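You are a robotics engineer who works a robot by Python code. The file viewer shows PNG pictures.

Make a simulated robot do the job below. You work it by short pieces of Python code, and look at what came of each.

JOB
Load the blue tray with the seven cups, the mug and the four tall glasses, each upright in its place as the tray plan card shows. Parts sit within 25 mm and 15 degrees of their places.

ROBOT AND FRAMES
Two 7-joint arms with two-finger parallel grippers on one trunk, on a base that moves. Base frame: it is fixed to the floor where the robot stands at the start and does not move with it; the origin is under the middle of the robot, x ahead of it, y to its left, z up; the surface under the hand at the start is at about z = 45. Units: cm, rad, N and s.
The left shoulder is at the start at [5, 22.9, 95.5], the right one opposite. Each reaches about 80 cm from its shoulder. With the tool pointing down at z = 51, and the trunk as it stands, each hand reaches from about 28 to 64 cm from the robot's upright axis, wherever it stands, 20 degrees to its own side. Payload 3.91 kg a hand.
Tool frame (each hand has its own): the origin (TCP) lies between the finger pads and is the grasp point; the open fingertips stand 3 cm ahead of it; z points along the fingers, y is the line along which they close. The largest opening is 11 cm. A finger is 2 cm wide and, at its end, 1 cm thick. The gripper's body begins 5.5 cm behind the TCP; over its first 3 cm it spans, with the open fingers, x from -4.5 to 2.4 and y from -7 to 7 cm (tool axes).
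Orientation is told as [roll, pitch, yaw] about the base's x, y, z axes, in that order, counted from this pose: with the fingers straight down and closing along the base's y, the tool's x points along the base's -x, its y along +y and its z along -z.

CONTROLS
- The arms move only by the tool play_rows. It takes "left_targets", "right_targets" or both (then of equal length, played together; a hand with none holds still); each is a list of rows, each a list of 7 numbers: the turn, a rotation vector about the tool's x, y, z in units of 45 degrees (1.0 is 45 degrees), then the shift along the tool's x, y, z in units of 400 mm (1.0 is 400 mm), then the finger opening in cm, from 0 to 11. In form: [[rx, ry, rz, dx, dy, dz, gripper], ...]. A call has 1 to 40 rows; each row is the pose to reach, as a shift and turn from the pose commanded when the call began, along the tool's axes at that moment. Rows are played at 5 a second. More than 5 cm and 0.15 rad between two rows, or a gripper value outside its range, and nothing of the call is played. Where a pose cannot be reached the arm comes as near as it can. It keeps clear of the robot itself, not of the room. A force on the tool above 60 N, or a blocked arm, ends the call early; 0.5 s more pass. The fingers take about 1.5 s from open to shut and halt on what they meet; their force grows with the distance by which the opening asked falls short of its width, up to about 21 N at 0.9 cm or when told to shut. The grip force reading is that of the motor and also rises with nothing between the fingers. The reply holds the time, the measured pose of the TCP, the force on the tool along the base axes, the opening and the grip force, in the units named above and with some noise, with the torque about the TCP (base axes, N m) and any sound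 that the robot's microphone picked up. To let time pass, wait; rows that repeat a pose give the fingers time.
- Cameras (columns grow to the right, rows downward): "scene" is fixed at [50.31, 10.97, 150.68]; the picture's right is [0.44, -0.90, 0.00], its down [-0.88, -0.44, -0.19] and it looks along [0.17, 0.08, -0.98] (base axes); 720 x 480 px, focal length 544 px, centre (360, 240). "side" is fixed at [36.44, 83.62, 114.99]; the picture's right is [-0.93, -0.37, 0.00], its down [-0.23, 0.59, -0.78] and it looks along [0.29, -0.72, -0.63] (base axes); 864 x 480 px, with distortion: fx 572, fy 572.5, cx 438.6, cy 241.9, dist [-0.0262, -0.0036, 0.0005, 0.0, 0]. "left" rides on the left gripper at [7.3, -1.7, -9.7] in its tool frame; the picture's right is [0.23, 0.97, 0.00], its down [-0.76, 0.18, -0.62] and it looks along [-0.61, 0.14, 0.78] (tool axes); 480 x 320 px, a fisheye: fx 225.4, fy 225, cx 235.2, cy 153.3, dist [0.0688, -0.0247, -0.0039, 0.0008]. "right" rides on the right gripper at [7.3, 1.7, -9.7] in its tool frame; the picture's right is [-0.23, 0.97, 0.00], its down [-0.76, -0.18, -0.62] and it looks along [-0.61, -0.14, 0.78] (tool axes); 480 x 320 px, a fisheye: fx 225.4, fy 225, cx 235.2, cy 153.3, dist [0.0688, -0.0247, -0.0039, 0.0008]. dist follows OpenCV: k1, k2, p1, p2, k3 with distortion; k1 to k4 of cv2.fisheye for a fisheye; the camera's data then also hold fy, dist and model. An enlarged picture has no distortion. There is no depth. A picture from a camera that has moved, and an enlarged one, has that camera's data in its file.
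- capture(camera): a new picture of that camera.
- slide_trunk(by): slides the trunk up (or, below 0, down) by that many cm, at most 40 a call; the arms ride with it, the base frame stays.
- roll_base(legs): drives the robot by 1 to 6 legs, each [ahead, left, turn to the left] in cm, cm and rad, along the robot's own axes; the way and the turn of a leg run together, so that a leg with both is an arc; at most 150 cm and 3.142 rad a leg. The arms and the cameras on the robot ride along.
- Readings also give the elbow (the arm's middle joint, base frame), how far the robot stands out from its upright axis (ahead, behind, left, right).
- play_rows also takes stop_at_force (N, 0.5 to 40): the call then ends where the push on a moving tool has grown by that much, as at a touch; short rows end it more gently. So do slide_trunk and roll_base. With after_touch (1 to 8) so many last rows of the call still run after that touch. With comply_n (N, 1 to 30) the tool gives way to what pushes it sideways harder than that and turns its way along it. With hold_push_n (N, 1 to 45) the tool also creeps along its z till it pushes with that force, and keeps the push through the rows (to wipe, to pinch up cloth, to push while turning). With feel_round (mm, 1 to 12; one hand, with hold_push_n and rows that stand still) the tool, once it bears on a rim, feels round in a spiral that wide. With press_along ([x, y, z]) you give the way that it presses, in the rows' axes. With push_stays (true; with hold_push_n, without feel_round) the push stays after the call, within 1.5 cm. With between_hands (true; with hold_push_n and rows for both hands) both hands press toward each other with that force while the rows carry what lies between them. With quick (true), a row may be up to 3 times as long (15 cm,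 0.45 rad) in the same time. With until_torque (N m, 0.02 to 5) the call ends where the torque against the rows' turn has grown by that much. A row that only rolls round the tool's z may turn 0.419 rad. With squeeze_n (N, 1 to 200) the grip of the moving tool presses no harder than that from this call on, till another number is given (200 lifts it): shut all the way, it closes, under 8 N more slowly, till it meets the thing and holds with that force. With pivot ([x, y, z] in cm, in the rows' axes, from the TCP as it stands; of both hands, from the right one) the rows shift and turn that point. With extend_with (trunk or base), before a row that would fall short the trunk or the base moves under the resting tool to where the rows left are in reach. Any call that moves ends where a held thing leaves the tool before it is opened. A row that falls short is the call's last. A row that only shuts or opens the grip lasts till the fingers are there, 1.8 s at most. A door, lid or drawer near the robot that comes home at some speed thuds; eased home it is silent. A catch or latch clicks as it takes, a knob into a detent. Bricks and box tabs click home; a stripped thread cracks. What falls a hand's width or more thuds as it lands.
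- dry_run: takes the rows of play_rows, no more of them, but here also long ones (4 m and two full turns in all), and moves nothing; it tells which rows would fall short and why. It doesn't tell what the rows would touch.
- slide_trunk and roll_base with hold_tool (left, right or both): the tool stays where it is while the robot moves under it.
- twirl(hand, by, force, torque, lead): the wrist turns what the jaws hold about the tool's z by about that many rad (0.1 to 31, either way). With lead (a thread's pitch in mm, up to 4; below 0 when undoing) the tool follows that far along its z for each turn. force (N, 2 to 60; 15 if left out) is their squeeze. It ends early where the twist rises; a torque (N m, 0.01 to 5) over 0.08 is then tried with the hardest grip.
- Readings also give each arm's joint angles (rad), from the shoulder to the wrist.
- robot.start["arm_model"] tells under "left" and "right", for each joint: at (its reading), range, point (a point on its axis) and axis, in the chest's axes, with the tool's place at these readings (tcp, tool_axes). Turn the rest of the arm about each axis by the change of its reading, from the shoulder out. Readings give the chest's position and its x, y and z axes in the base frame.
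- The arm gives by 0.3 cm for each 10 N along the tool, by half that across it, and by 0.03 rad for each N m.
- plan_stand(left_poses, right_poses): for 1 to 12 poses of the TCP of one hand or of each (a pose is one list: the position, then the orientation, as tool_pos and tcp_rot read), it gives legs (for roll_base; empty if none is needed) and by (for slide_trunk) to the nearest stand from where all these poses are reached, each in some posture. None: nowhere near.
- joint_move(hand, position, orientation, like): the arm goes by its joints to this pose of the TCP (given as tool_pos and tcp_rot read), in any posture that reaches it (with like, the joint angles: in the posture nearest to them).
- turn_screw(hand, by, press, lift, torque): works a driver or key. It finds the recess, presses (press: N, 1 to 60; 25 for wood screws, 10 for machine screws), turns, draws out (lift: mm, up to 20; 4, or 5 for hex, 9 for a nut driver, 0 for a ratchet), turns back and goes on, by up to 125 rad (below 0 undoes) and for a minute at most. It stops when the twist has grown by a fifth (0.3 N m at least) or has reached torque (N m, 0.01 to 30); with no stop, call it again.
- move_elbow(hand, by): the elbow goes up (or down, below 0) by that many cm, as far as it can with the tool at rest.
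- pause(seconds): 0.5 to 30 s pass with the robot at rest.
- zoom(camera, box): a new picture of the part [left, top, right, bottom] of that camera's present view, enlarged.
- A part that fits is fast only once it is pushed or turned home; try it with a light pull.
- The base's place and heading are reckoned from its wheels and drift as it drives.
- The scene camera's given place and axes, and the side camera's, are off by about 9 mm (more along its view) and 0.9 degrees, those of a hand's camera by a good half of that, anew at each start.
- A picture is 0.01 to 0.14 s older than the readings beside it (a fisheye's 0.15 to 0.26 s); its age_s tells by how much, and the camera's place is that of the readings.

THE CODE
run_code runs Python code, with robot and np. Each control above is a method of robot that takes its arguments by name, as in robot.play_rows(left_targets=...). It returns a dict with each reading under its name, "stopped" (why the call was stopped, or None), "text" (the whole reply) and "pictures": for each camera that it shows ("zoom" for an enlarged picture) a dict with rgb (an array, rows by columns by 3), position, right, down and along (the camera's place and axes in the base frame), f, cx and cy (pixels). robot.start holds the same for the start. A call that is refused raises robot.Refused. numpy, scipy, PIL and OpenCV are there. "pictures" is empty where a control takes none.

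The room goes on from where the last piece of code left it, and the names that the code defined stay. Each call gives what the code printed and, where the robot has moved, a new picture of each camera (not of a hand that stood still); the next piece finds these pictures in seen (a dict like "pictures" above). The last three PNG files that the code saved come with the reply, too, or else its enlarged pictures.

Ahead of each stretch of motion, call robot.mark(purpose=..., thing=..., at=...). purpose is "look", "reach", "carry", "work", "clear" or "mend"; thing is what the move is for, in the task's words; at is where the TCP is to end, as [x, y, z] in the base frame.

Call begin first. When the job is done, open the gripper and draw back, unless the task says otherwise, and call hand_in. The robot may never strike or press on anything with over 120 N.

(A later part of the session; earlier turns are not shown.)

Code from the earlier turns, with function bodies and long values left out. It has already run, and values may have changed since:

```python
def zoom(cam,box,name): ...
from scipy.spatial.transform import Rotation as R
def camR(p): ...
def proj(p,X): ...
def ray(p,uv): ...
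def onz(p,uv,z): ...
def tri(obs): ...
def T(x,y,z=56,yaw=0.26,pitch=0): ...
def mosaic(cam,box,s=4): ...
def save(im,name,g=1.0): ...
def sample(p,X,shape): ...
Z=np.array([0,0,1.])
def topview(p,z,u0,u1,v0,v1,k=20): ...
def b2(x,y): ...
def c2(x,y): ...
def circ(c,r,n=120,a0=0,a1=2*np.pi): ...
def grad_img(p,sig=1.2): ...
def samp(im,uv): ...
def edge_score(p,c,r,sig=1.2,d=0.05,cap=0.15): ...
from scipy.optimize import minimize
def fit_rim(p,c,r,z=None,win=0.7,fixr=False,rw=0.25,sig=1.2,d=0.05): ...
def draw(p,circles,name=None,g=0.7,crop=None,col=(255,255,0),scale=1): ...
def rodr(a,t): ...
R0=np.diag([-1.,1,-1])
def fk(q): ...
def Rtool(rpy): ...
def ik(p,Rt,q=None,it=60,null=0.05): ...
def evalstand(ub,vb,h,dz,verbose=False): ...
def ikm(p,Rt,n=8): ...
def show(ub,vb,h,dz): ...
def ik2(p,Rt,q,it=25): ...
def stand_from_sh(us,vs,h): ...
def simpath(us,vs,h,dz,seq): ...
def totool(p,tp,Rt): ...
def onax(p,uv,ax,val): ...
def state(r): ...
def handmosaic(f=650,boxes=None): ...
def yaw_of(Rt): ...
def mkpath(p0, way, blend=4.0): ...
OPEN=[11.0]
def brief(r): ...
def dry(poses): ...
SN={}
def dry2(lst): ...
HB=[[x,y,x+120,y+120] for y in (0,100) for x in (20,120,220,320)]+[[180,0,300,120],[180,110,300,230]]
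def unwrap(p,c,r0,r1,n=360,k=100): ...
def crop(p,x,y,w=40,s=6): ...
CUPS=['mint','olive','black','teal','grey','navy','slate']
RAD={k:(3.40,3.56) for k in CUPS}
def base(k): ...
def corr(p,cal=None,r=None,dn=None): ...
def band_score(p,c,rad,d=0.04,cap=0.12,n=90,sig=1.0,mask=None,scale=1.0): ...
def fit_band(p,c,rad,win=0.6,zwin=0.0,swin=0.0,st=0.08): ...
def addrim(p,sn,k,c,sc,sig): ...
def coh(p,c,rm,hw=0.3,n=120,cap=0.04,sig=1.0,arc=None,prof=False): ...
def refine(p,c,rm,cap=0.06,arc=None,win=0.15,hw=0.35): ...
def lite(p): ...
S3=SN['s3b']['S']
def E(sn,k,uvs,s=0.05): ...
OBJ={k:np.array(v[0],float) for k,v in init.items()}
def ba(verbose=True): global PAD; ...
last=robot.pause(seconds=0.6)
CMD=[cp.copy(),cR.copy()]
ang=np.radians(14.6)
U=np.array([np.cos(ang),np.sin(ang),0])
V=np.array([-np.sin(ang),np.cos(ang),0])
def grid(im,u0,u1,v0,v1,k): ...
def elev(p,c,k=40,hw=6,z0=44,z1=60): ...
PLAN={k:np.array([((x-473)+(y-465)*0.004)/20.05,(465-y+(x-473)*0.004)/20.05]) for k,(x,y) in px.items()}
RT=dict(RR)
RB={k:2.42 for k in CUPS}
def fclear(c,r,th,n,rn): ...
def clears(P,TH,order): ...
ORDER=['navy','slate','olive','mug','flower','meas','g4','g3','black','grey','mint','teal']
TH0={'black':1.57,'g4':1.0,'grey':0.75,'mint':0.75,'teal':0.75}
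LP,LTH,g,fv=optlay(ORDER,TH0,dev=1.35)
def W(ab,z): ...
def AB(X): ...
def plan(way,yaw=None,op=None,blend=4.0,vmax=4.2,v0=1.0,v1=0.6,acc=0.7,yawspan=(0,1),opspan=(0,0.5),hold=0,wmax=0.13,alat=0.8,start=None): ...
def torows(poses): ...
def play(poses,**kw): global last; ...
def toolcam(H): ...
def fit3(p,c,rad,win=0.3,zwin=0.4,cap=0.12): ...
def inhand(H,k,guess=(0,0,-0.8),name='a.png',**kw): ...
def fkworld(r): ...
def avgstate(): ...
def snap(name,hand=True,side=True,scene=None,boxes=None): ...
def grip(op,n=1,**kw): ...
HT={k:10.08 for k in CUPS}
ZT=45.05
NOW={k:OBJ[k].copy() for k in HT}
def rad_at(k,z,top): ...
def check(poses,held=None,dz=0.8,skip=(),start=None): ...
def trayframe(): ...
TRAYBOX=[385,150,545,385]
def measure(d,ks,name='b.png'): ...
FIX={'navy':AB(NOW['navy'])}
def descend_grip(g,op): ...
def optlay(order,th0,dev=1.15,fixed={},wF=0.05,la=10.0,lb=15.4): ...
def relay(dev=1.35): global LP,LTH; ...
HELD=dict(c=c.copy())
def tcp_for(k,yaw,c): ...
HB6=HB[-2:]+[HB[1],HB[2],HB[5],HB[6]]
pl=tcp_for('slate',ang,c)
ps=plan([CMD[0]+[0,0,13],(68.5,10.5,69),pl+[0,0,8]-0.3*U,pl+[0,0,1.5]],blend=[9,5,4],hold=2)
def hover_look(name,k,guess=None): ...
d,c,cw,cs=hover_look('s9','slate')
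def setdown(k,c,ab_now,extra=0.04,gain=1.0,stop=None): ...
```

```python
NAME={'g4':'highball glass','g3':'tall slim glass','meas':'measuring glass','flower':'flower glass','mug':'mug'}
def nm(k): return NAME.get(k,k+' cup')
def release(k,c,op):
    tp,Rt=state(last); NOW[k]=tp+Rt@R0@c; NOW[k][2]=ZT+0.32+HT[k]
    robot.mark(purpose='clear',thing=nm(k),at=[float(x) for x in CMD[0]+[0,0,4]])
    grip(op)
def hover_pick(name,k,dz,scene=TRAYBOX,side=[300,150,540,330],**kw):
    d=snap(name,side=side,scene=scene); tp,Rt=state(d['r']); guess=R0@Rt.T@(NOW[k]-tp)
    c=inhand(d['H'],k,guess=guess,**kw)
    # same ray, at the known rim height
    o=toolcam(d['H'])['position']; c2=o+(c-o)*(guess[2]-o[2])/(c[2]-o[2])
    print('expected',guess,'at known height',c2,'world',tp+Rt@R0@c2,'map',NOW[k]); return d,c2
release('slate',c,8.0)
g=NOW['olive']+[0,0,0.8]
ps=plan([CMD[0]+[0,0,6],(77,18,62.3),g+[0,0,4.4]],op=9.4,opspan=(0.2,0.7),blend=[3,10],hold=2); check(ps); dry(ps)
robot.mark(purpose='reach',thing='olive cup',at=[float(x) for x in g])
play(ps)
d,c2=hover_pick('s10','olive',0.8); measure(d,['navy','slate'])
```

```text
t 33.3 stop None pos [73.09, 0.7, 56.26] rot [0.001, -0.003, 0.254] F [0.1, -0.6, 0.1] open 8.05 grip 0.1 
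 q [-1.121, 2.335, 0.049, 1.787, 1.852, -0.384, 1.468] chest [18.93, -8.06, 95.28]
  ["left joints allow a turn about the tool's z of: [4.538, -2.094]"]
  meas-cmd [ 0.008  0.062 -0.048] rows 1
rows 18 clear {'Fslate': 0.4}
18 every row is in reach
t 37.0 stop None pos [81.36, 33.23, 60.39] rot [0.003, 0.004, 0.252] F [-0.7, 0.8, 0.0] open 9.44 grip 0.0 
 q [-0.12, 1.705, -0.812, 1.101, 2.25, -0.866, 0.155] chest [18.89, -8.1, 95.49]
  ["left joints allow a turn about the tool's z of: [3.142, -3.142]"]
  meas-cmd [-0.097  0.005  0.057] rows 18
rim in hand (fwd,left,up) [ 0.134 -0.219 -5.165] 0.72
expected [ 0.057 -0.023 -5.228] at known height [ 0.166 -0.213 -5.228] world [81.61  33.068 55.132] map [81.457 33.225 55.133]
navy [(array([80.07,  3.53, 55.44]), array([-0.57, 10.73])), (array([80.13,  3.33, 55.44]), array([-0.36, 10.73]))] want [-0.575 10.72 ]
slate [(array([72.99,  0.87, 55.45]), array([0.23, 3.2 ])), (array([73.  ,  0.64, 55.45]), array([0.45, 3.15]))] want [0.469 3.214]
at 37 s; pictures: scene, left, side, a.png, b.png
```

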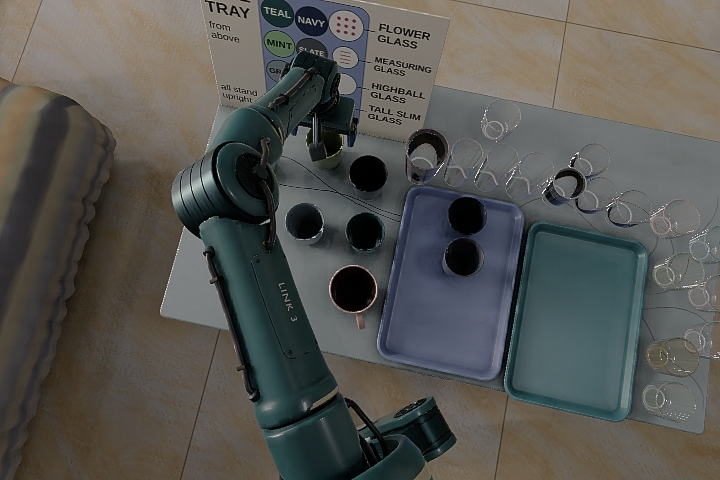

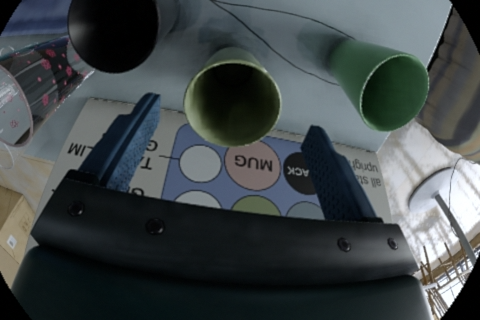

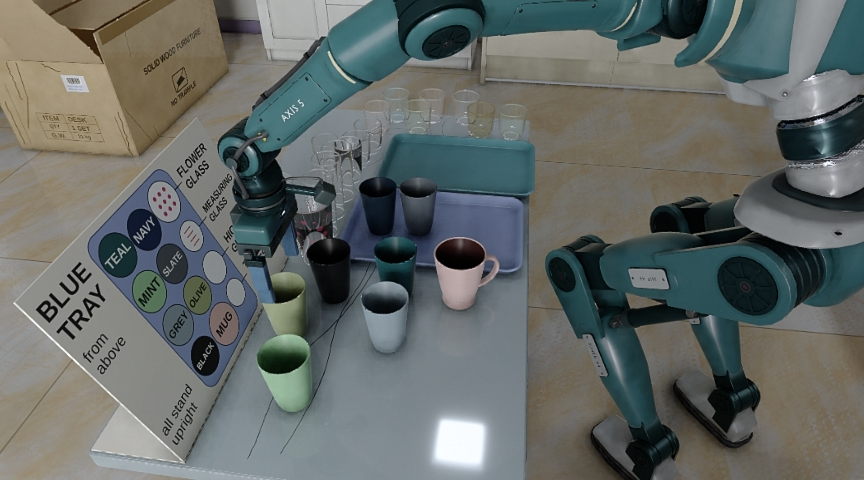

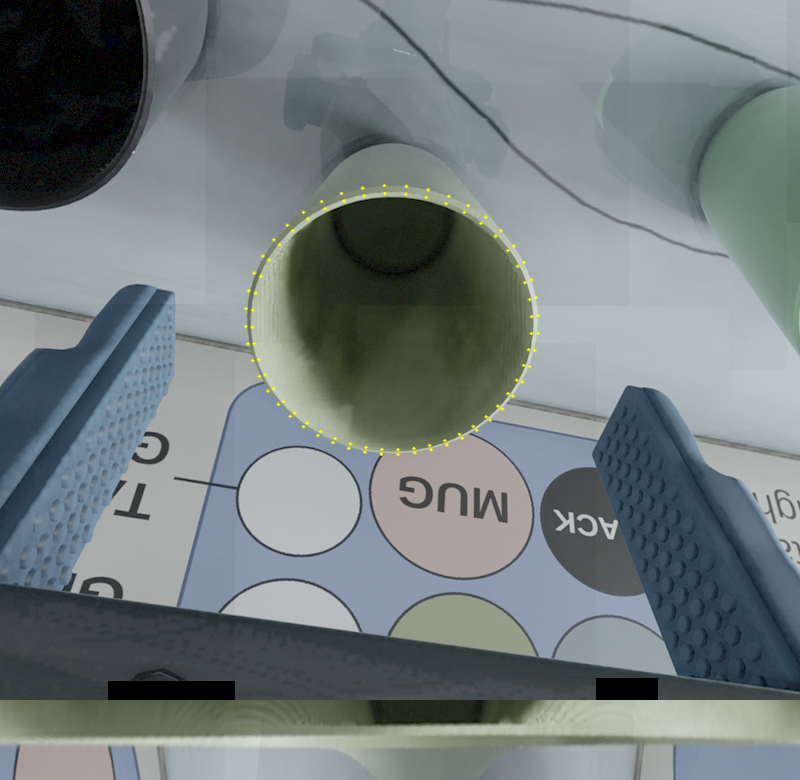

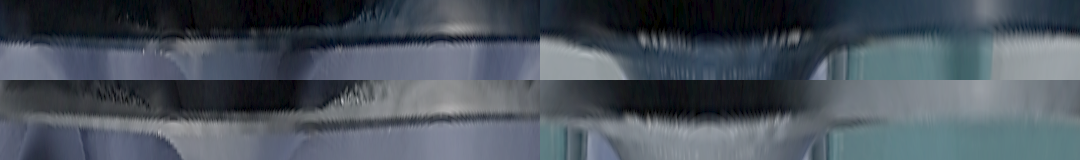

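```python
NOW['slate']=SN['s10']['m']['Sslate'].copy(); FIX['slate']=AB(NOW['slate'])
def pick(name,k,c2,op,dz=0.8,xb=0.05):
    y=yaw_of(CMD[1]); g=CMD[0]+R.from_euler('z',y).apply([c2[0]-xb,c2[1]+0.047,0]); g[2]=CMD[0][2]+c2[2]+dz
    ps=plan([g],v0=0.8,v1=0.5,hold=1); ps+=[(ps[-1][0],ps[-1][1],op)]; play(ps)
    d=snap(name,side=False,boxes=HB6); c=inhand(d['H'],k,guess=(0,-0.05,-dz),cap=0.06 if k in('meas','g3','g4') else 0.12); HELD['c']=c.copy(); return c
c=pick('s11','olive',c2,6.15); relay()
pl=tcp_for('olive',ang,c); print(pl)
psc=plan([CMD[0]+[0,0,13],(68,9,69),pl+[0,0,9]-0.4*U,pl+[0,0,1.5]],blend=[5,5,4],hold=2); check(psc,'olive'); dry(psc)
```

```text
t 39.0 stop None pos [81.55, 33.1, 55.87] rot [0.005, 0.002, 0.252] F [-0.2, -0.1, -0.5] open 6.97 grip 17.5 
 q [-0.091, 1.536, -0.726, 0.984, 2.066, -0.897, 0.185] chest [18.88, -8.1, 95.49]
  ["left joints allow a turn about the tool's z of: [3.142, -2.793]"]
  meas-cmd [-0.061  0.006 -0.034] rows 6
rim in hand (fwd,left,up) [-0.031 -0.05  -0.683] 0.7
navy [-0.57 10.72] dev 0.99 0 fixed
slate [0.23 3.2 ] dev 0.95 0 fixed
olive [-0.08 -4.36] dev 0.67 0 
mug [  0.52 -12.6 ] dev 0.58 0 
flower [ 7.15 12.55] dev 0.34 0 
meas [7.12 5.02] dev 0.85 0 
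g4 [ 7.08 -2.66] dev 0.9 58 
g3 [ 7.4  -9.42] dev 1.26 0 
black [ -7.58 -10.87] dev 0.99 90 
grey [-7.58 -3.03] dev 0.72 41 
mint [-7.58  4.75] dev 0.47 40 
teal [-7.58 12.98] dev 0.7 42 
{'olive-slate': 0.43, 'mug-olive': 0.42, 'flower-navy': 0.61, 'meas-slate': 0.68, 'meas-flower': 0.61, 'g4-olive': 0.56, 'Fg4-olive': 0.67, 'Fg4-meas': 0.63, 'g3-mug': 0.43, 'g3-g4': 0.56, 'black-mug': 0.45, 'grey-olive': 0.48, 'grey-black': 0.7, 'Fmint-navy': 0.66, 'mint-grey': 0.64, 'teal-navy': 0.22}
[65.613 -0.691 56.113]
rows 24 clear {'slate': 0.52}
24 every row is in reach
at 39 s; pictures: scene, left, side, a.png
```

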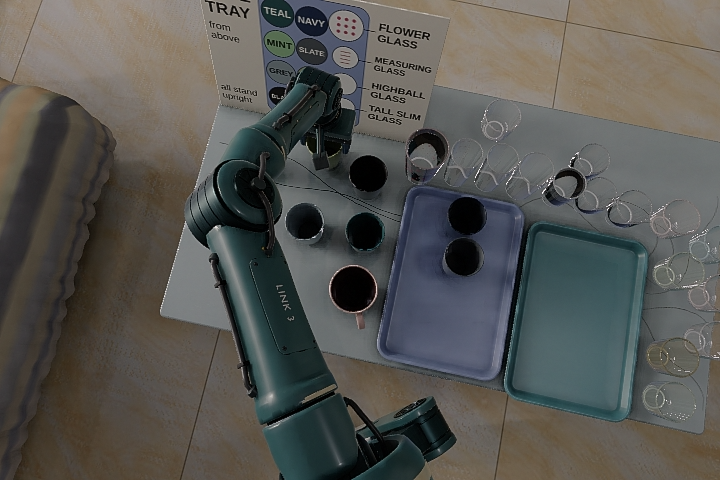

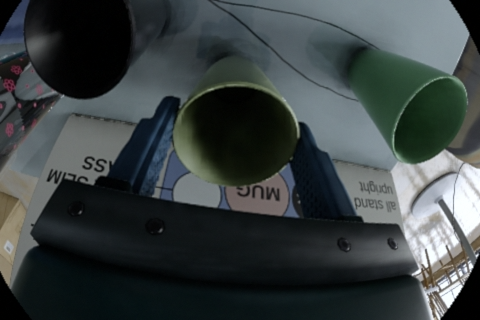

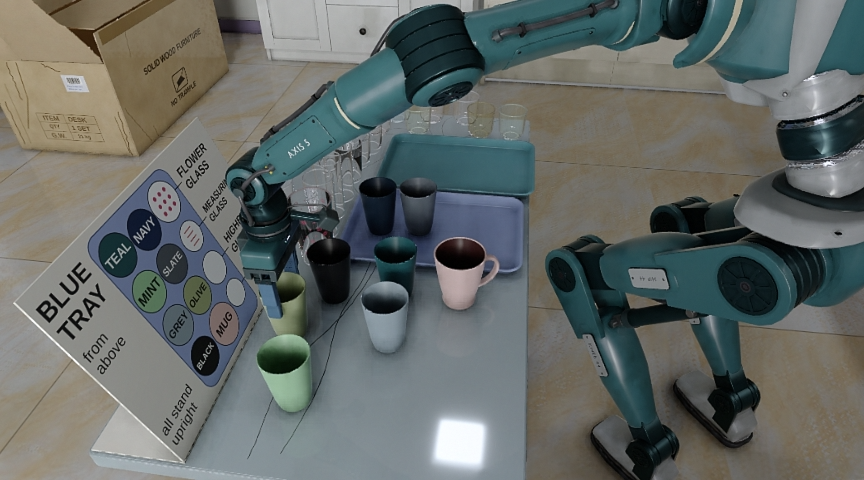

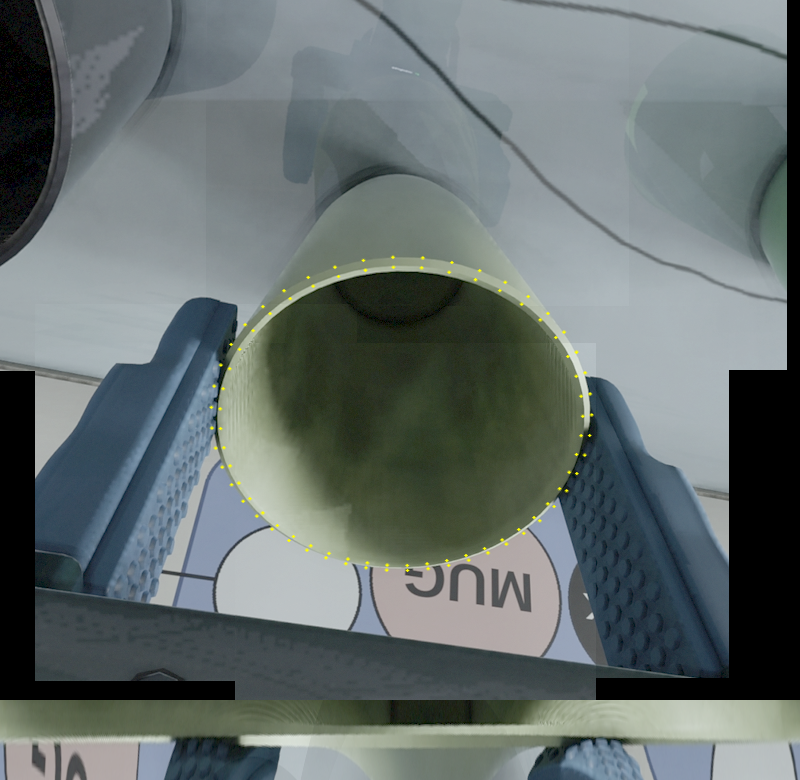

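```python
robot.mark(purpose='carry',thing='olive cup',at=[float(x) for x in pl])
play(psc)
def rel_fix(d,k,c,js,win=0.4):
    # offset of the true hand from its reading, from neighbours' rims in the hand camera
    Hc=corr(d['H'],r=last); grad_img(d['H'],1.0); grad_img(d['H'],2.0); Hc['_g1.0']=d['H']['_g1.0']; Hc['_g2.0']=d['H']['_g2.0']
    out=[]
    for j in js:
        cj,_,s=fit_band(Hc,NOW[j],RAD[j],win=win,st=0.06); e=AB(NOW[j])-AB(cj); out.append(e); print(' via',j,'hand is off by (a,b)',e,round(s,2))
        d.setdefault('nb',[]).append((cj,RAD[j][1]))
    save(draw(Hc,d['nb'],None,0.6,crop=[100,150,1600,1000]),'b.png')
    return out
d,c,cw,cs=hover_look('s12','olive'); e=rel_fix(d,'olive',c,['slate'])
```

```text
t 43.9 stop None pos [65.51, -0.61, 57.57] rot [-0.001, 0.0, 0.252] F [0.3, -0.2, -0.9] open 6.97 grip 16.7 
 q [-1.066, 2.293, 0.077, 2.063, 1.302, -0.459, 2.053] chest [18.89, -8.1, 95.51]
  ["left joints allow a turn about the tool's z of: [5.236, -1.047]"]
  meas-cmd [-0.103  0.081 -0.043] rows 24
rim in hand (fwd,left,up) [-0.026 -0.05  -0.687] 0.74
rim by reading [65.497 -0.665 56.883] [-0.18  -4.434] by side cam [-0.221 -4.307] want [-0.076 -4.36 ]
 via slate hand is off by (a,b) [-0.244  0.07 ] 0.33
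at 44 s; pictures: scene, left, side, a.png, c.png, b.png
```

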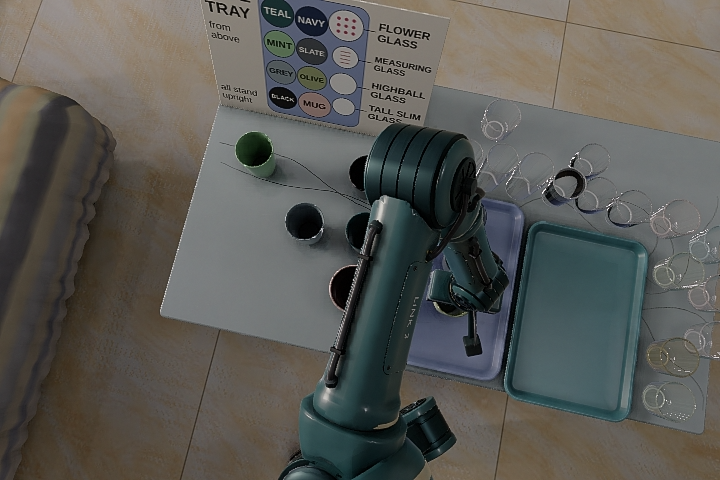

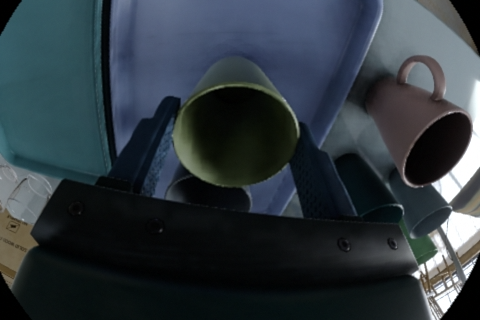

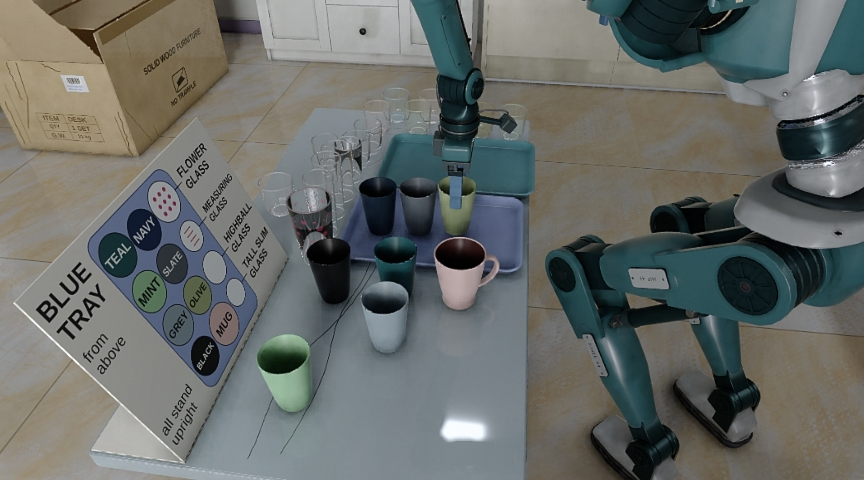

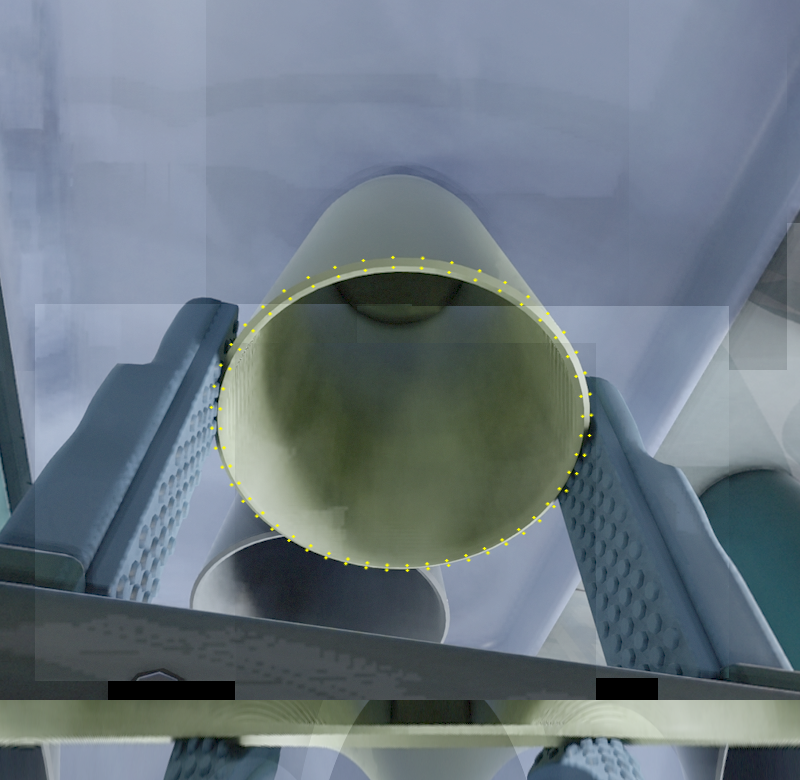

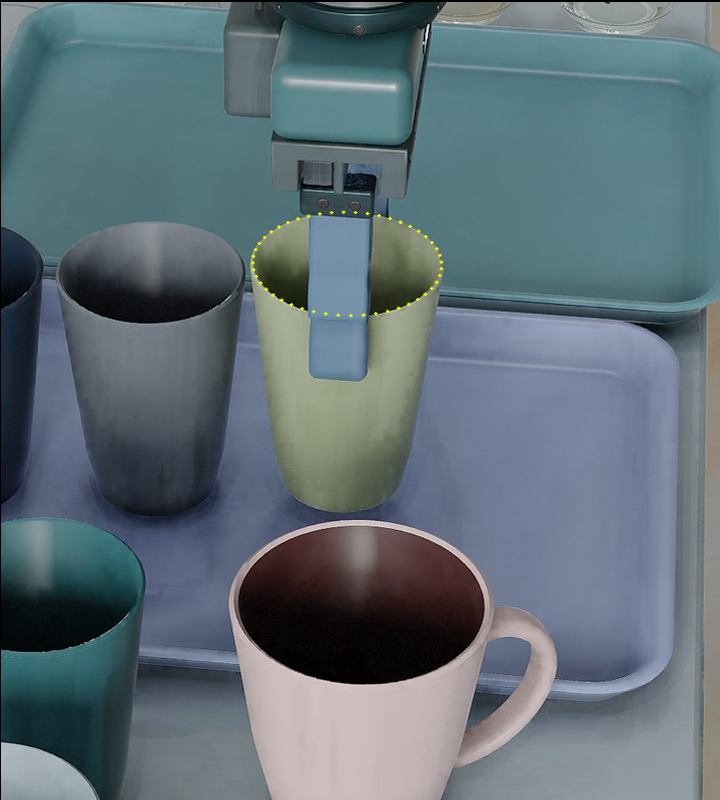

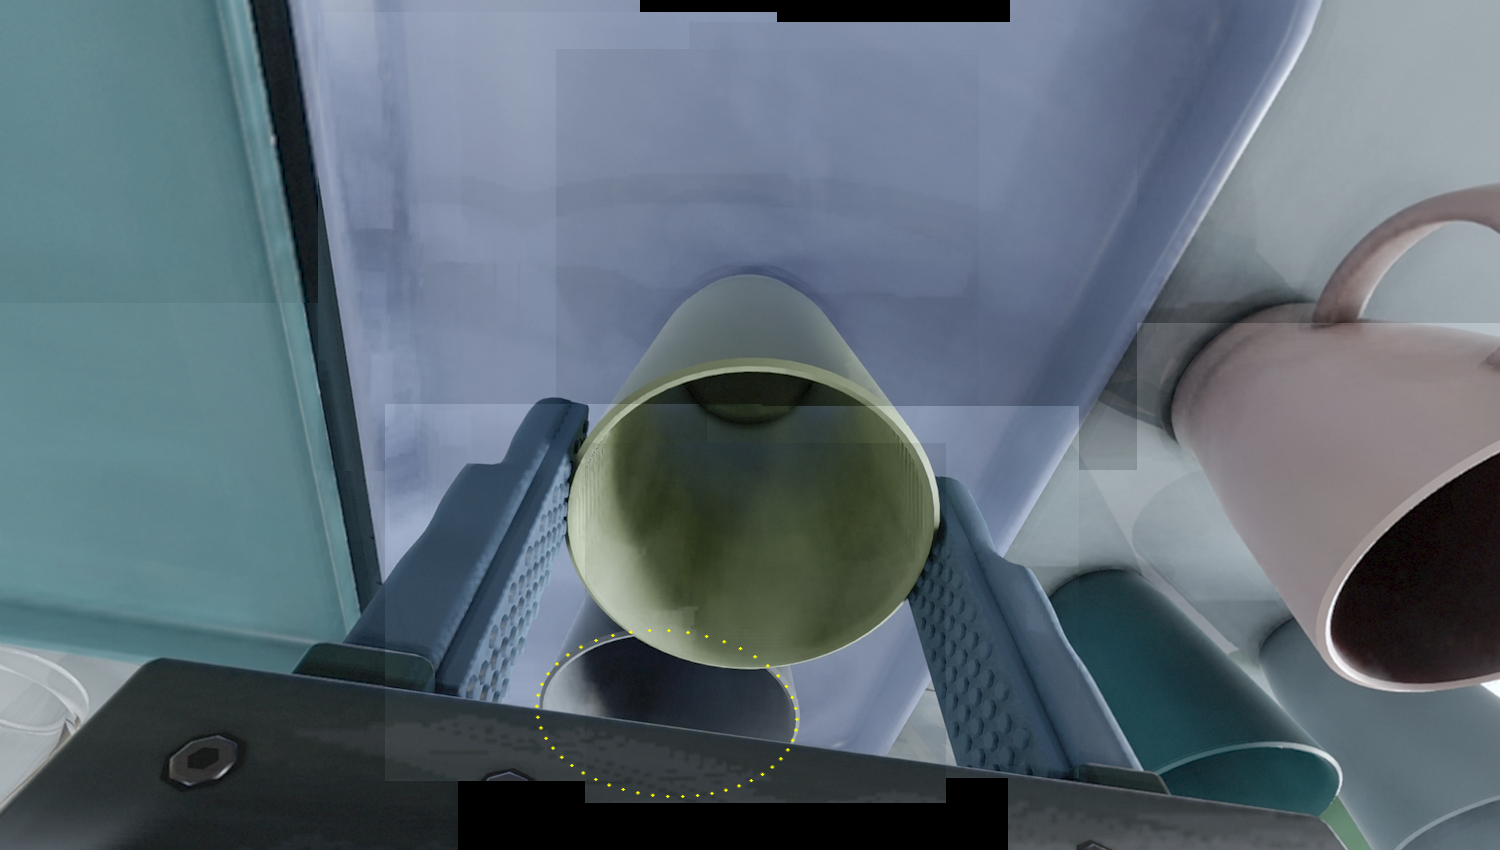

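```python
setdown('olive',c,(-0.42,-4.33),extra=0.0)
```

```text
t 45.2 stop None pos [65.5, -1.06, 56.17] rot [0.001, 0.0, 0.252] F [0.1, -0.1, 1.0] open 6.97 grip 17.3 
 q [-1.138, 2.302, 0.122, 2.028, 1.269, -0.456, 2.089] chest [18.88, -8.1, 95.51]
  ["left joints allow a turn about the tool's z of: [5.411, -0.873]"]
  meas-cmd [-0.171 -0.028  0.01 ] rows 6
rim by reading [ 0.251 -4.557] 55.48274677911247
at 45 s; pictures: scene, left, side
```

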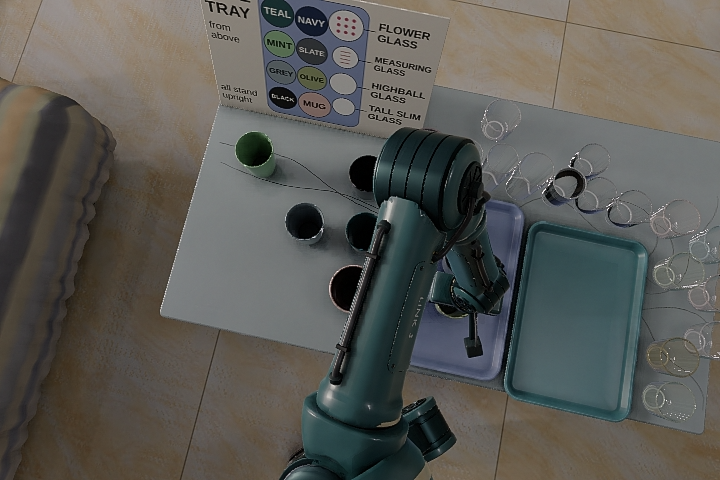

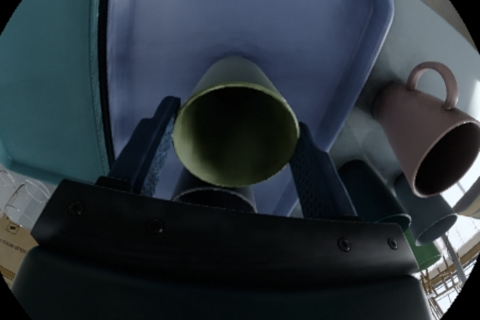

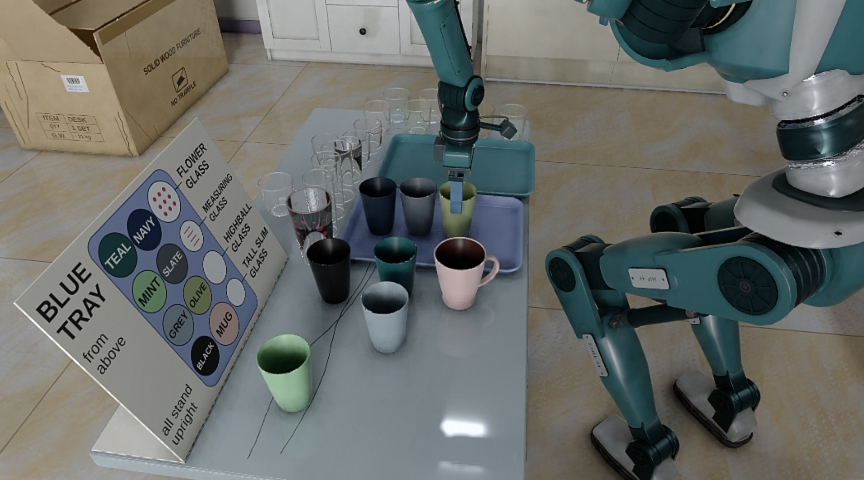

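```python
release('olive',c,8.0)
S3c=corr(S3); hx=onz(S3c,[(846,874),(835,818)],54.0); dv=hx[0]-OBJ['mug']; print('handle',AB(hx[0])-AB(OBJ['mug']),np.degrees(np.arctan2(dv[1],dv[0])-ang))
hd=np.arctan2(dv[1],dv[0])-ang+np.pi; hd=(hd+np.pi)%(2*np.pi)-np.pi; print(np.degrees(hd))
g=NOW['mug']+[0,0,0.8]; plm=W(LP['mug'],56.55)
for y in (ang+hd,ang-0.25):
    dry2([(CMD[0]+[0,0,5],ang),(g+[0,0,4.4],y),(g,y),(g+[0,0,4],y),(W((-7,-12.5),60),y-hd),(plm+[0,0,3.5],y-hd),(plm,y-hd),(plm+[0,0,5],y-hd),(W((0,0),65),-0.3)])
```

```text
t 45.8 stop None pos [65.49, -1.06, 56.17] rot [0.001, 0.0, 0.252] F [0.5, 0.1, 0.2] open 7.97 grip 0.1 
 q [-1.138, 2.302, 0.122, 2.03, 1.269, -0.456, 2.091] chest [18.88, -8.1, 95.51]
  ["left joints allow a turn about the tool's z of: [5.411, -0.873]"]
  meas-cmd [-0.181 -0.028  0.01 ] rows 1
handle [ 2.827 -6.374] -156.07963111384046
23.920368886159523
every row is in reach
every row is in reach
at 46 s; pictures: scene, left, side
```

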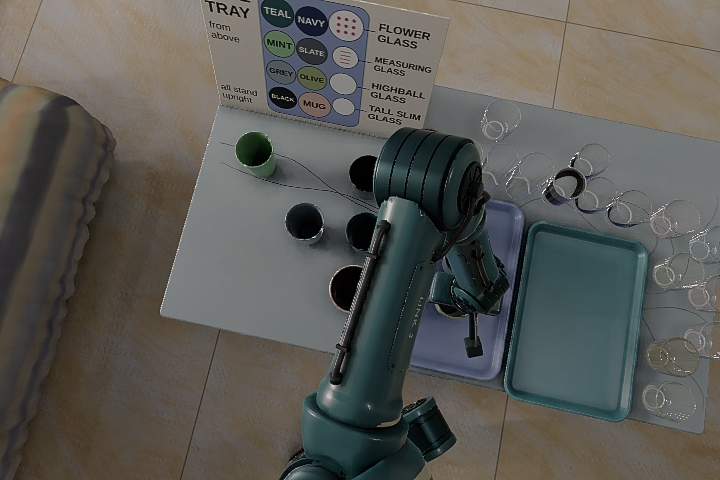

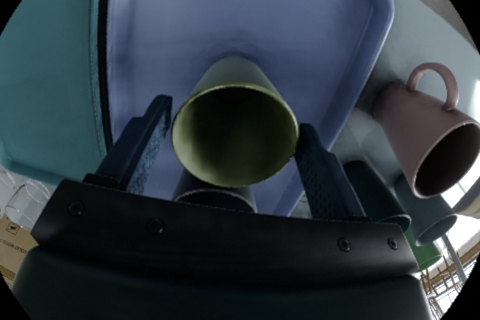

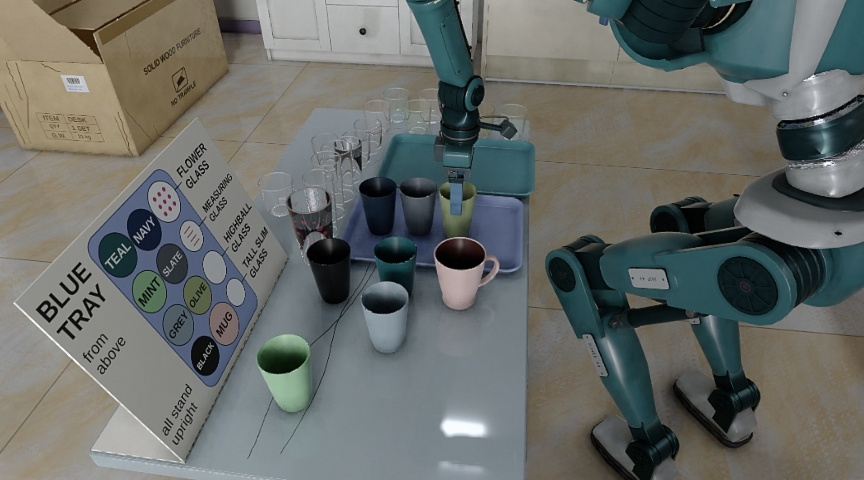

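```python
ym=ang-0.1
ps=plan([CMD[0]+[0,0,5.2],g+[0,0,4.4]],yaw=ym,yawspan=(0.25,1),op=10.6,opspan=(0.25,0.7),blend=[2.2],hold=2); check(ps); dry(ps)
robot.mark(purpose='reach',thing='mug',at=[float(x) for x in g])
play(ps)
d,c2=hover_pick('s13','mug',0.8); measure(d,['navy','slate','olive'])
```

```text
rows 14 clear {'Folive': 0.37}
14 every row is in reach
t 48.7 stop None pos [58.95, 16.08, 60.46] rot [-0.003, 0.003, 0.158] F [-0.8, 0.1, -0.4] open 10.57 grip 0.0 
 q [-0.358, 2.108, -0.916, 2.299, 0.803, -0.298, 1.96] chest [18.88, -8.1, 95.54]
  ["left joints allow a turn about the tool's z of: [6.283, -1.396]"]
  meas-cmd [-0.051  0.111 -0.177] rows 14
rim in hand (fwd,left,up) [-0.102 -0.204 -5.094] 0.94
expected [ 0.024 -0.051 -5.111] at known height [-0.094 -0.202 -5.111] world [58.908 15.802 55.438] map [59.001 15.969 55.437]
navy [(array([80.1 ,  3.53, 55.44]), array([-0.56, 10.75])), (array([80.13,  3.33, 55.44]), array([-0.35, 10.73]))] want [-0.575 10.72 ]
slate [(array([72.99,  0.86, 55.45]), array([0.23, 3.2 ])), (array([73.  ,  0.65, 55.45]), array([0.44, 3.15]))] want [0.227 3.203]
olive [(array([65.74, -0.91, 55.45]), array([ 0.12, -4.26])), (array([65.64, -1.77, 55.45]), array([ 0.92, -4.57]))] want [-0.076 -4.36 ]
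at 49 s; pictures: scene, left, side, a.png, b.png
```

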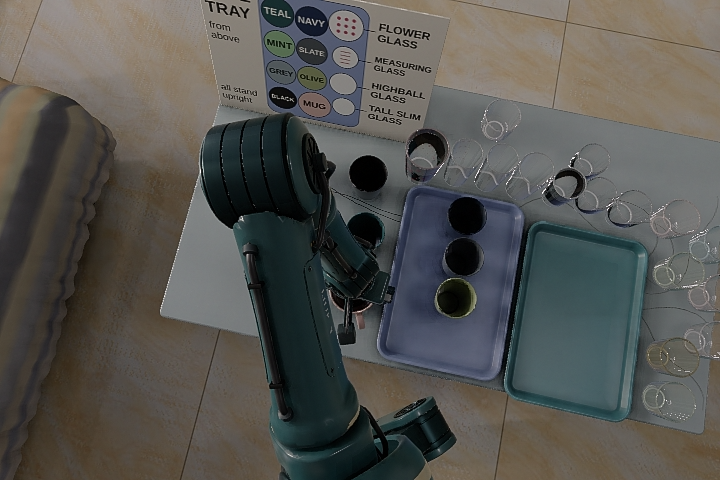

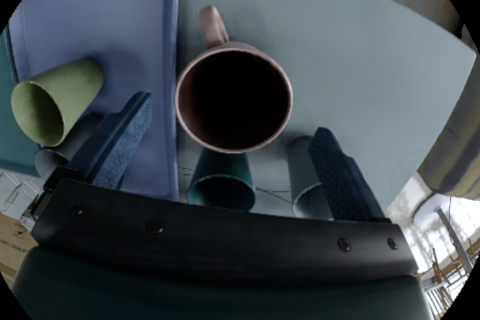

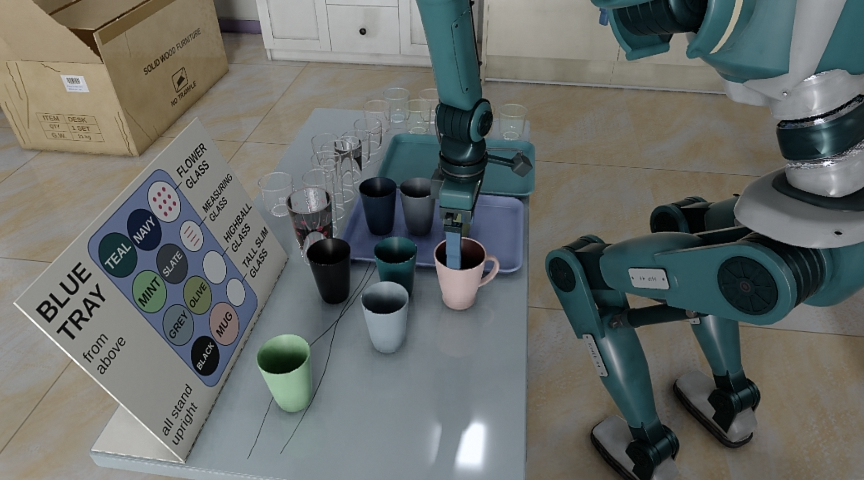

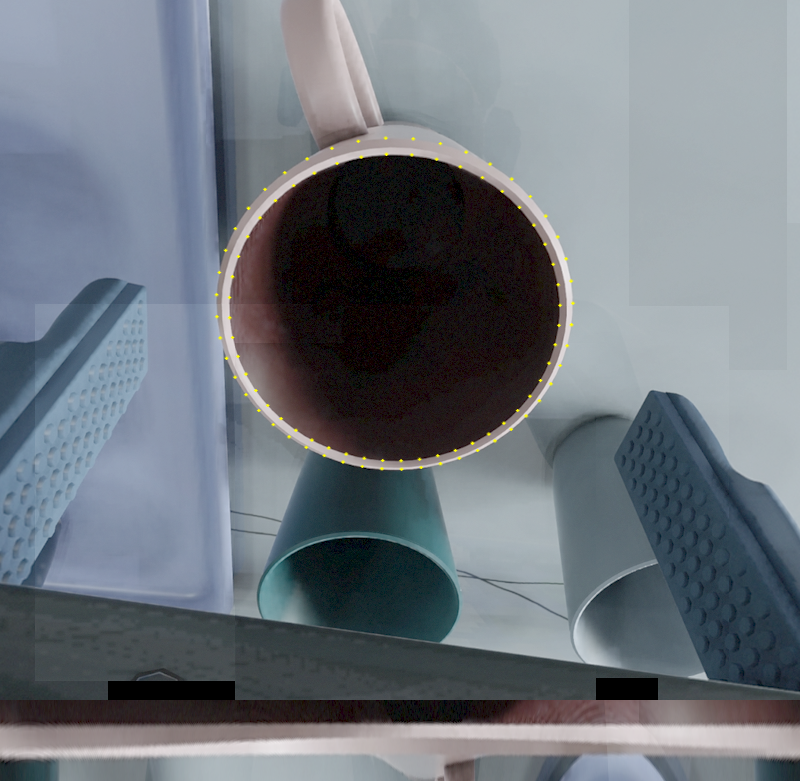

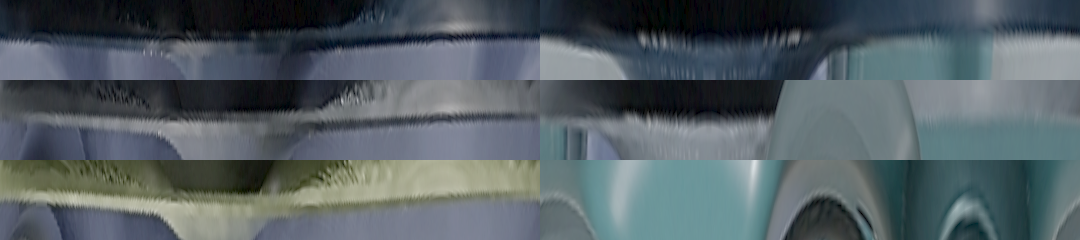

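```python
def fit_edges(p,c,k,it=3,n=180):
    # outer edge where the rim is a silhouette, inner edge where the wall hides the inside
    c=np.array(c,float); im=grad_img(p,1.0); ri,ro=RAD[k]
    a=np.linspace(0,2*np.pi,n,endpoint=False); e=np.stack([np.cos(a),np.sin(a),0*a],1)
    v=p['position']-c; v[2]=0; v/=np.linalg.norm(v); cs_=e@v
    def sc(x,d=0.04):
        cc=c+[x[0],x[1],0]; s=0
        for r,m in ((ro,cs_<0.35),(ri,cs_>0.5)):
            g=np.linalg.norm(samp(im,proj(p,cc+(r+d)*e[m]))-samp(im,proj(p,cc+(r-d)*e[m])),axis=1); s+=np.tanh(g/0.25).sum()
        return -s
    gs=np.arange(-0.36,0.37,0.04); x0=np.array(min((sc((x,y)),x,y) for x in gs for y in gs)[1:])
    o=minimize(sc,x0,method='Nelder-Mead',options=dict(initial_simplex=np.vstack([x0,x0+0.02*np.eye(2)]),xatol=2e-3,fatol=1e-4))
    return c+[o.x[0],o.x[1],0]
def measure(d,ks,name='b.png',keys=('S','D')):
    ims=[]
    for k in ks:
        rm=np.mean(RAD[k]); row=[]; out=[]
        for key in keys:
            if key in d:
                p=corr(d[key]); grad_img(d[key],1.0); p['_g1.0']=d[key]['_g1.0']
                c=fit_edges(p,NOW[k],k) if k in CUPS else refine(p,NOW[k],rm,0.04 if k in('meas','g3','g4') else 0.08,win=0.35)
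                row.append(unwrap(p,c,rm-0.4,rm+0.4,n=540)); out.append(c); d.setdefault('m',{})[key+k]=c
        print(k,[np.round(AB(c),2) for c in out],'want',LP[k]); ims.append(np.hstack(row))
    save(np.vstack(ims),name,0.6)
RAD['meas']=(2.72,2.90)
measure(d,['navy','slate','olive'])
for k in ('navy','slate','olive'): NOW[k]=d['m']['S'+k].copy(); FIX[k]=AB(NOW[k])
c=pick('s14','mug',c2,7.45,xb=0.0); relay()
```

```text
navy [array([-0.6 , 10.67]), array([-0.45, 10.7 ])] want [-0.575 10.72 ]
slate [array([0.19, 3.17]), array([0.36, 3.06])] want [0.227 3.203]
olive [array([ 0.02, -4.3 ]), array([ 1.07, -4.5 ])] want [-0.076 -4.36 ]
t 50.6 stop None pos [58.87, 15.88, 56.33] rot [-0.001, 0.001, 0.156] F [0.0, 0.2, 0.6] open 8.41 grip 20.7 
 q [-0.424, 1.925, -0.841, 2.204, 0.747, -0.396, 1.948] chest [18.74, -7.97, 95.52]
  ["left joints allow a turn about the tool's z of: [6.283, -1.396]"]
  meas-cmd [-0.062  0.078  0.004] rows 6
rim in hand (fwd,left,up) [ 0.079 -0.049 -0.807] 0.89
navy [-0.6  10.67] dev 1.04 0 fixed
slate [0.19 3.17] dev 0.95 0 fixed
olive [ 0.02 -4.3 ] dev 0.66 0 fixed
mug [  0.55 -12.6 ] dev 0.59 0 
flower [ 7.15 12.55] dev 0.34 0 
meas [7.04 5.05] dev 0.9 0 
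g4 [ 7.08 -2.6 ] dev 0.96 59 
g3 [ 7.4  -9.36] dev 1.32 0 
black [ -7.58 -11.01] dev 0.84 90 
grey [-7.58 -3.18] dev 0.58 41 
mint [-7.58  4.63] dev 0.36 41 
teal [-7.58 12.98] dev 0.7 43 
{'mug-olive': 0.48, 'flower-navy': 0.65, 'meas-slate': 0.65, 'meas-flower': 0.58, 'g4-olive': 0.48, 'Fg4-olive': 0.64, 'Fg4-meas': 0.6, 'g3-mug': 0.43, 'g3-g4': 0.56, 'black-mug': 0.44, 'grey-olive': 0.54, 'grey-black': 0.69, 'Fmint-navy': 0.69, 'mint-slate': 0.77, 'mint-grey': 0.67, 'teal-navy': 0.21}
at 51 s; pictures: scene, left, side, b.png, a.png
```

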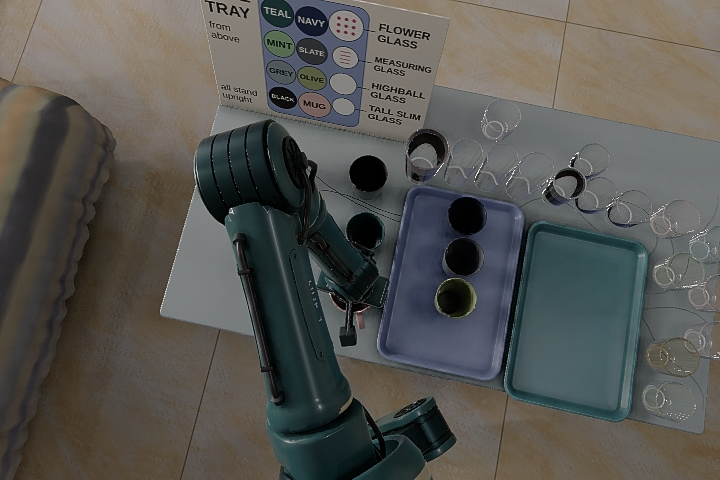

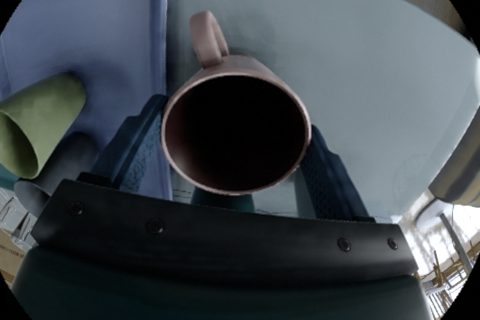

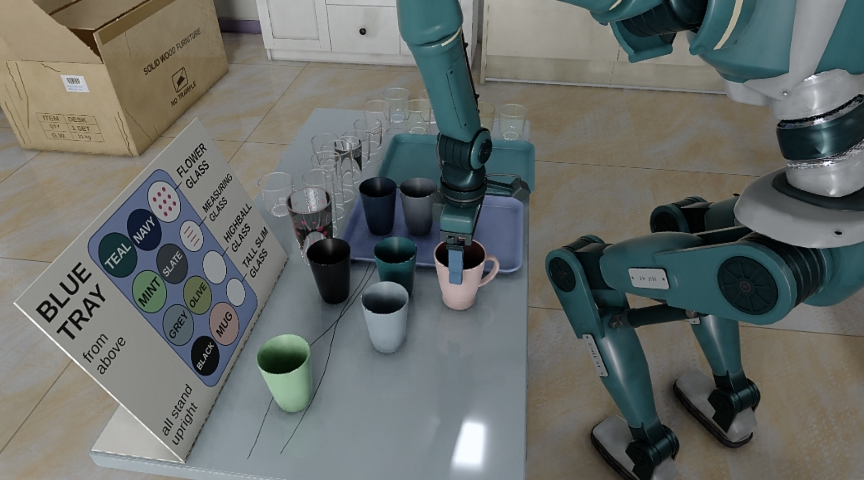

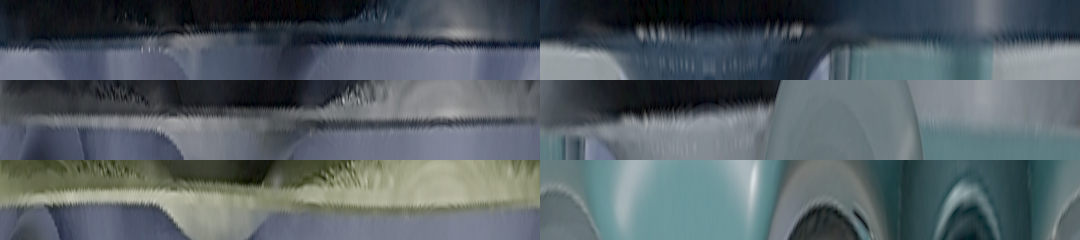

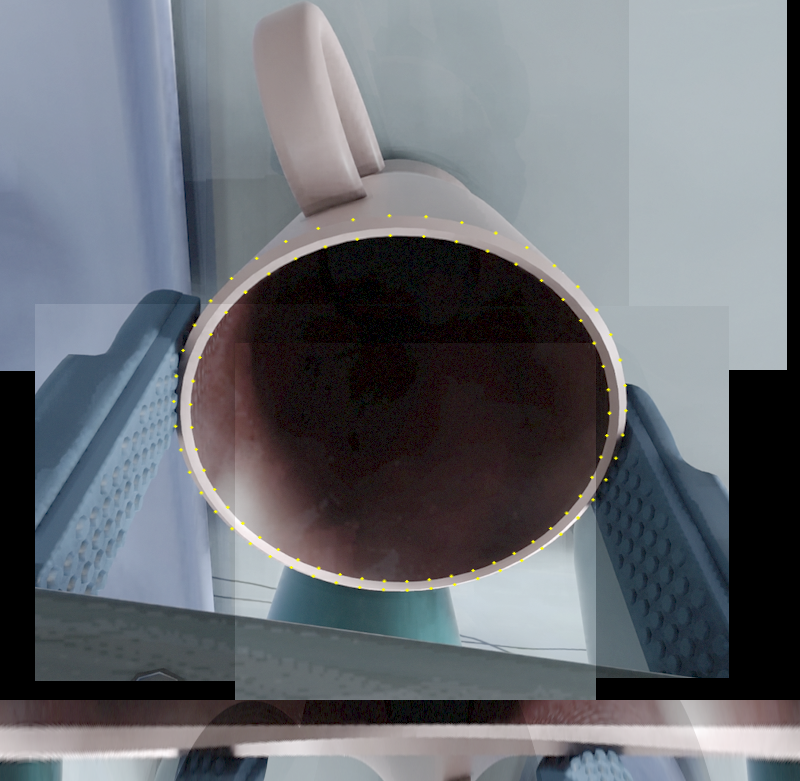

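```python
FIX['olive']=np.array([0.11,-4.32]); NOW['olive']=W(FIX['olive'],55.45); LP['olive']=FIX['olive']
pl=tcp_for('mug',ym,c); print(pl)
psc=plan([CMD[0]+[0,0,4.2],W((-6.5,-12.8),60.5),pl+[0,0,3.9]-0.4*U,pl+[0,0,1.5]],blend=[2.2,5,2],hold=2,vmax=3); check(psc,'mug'); dry(psc)
robot.mark(purpose='carry',thing='mug',at=[float(x) for x in pl])
play(psc)
d,c,cw,cs=hover_look('s15','mug'); e=rel_fix(d,'mug',c,['olive'])
```

```text
[57.694 -3.394 56.537]
rows 16 clear {'tray': 0.04, 'olive': 0.73}
16 every row is in reach
t 54.1 stop None pos [57.52, -3.42, 58.12] rot [-0.001, 0.001, 0.158] F [0.5, -0.3, -1.1] open 8.41 grip 19.8 
 q [-0.091, 1.021, -0.445, 2.279, 0.815, -1.567, 1.655] chest [18.75, -7.96, 95.5]
  ["left joints allow a turn about the tool's z of: [4.887, -1.92]"]
  meas-cmd [-0.174 -0.026  0.083] rows 16
rim in hand (fwd,left,up) [ 0.082 -0.036 -0.791] 0.9
rim by reading [57.606 -3.444 57.329] [  0.519 -12.771] by side cam [  0.415 -12.326] want [  0.55 -12.6 ]
 via olive hand is off by (a,b) [-0.111 -0.005] 0.34
at 54 s; pictures: scene, left, side, a.png, c.png, b.png
```

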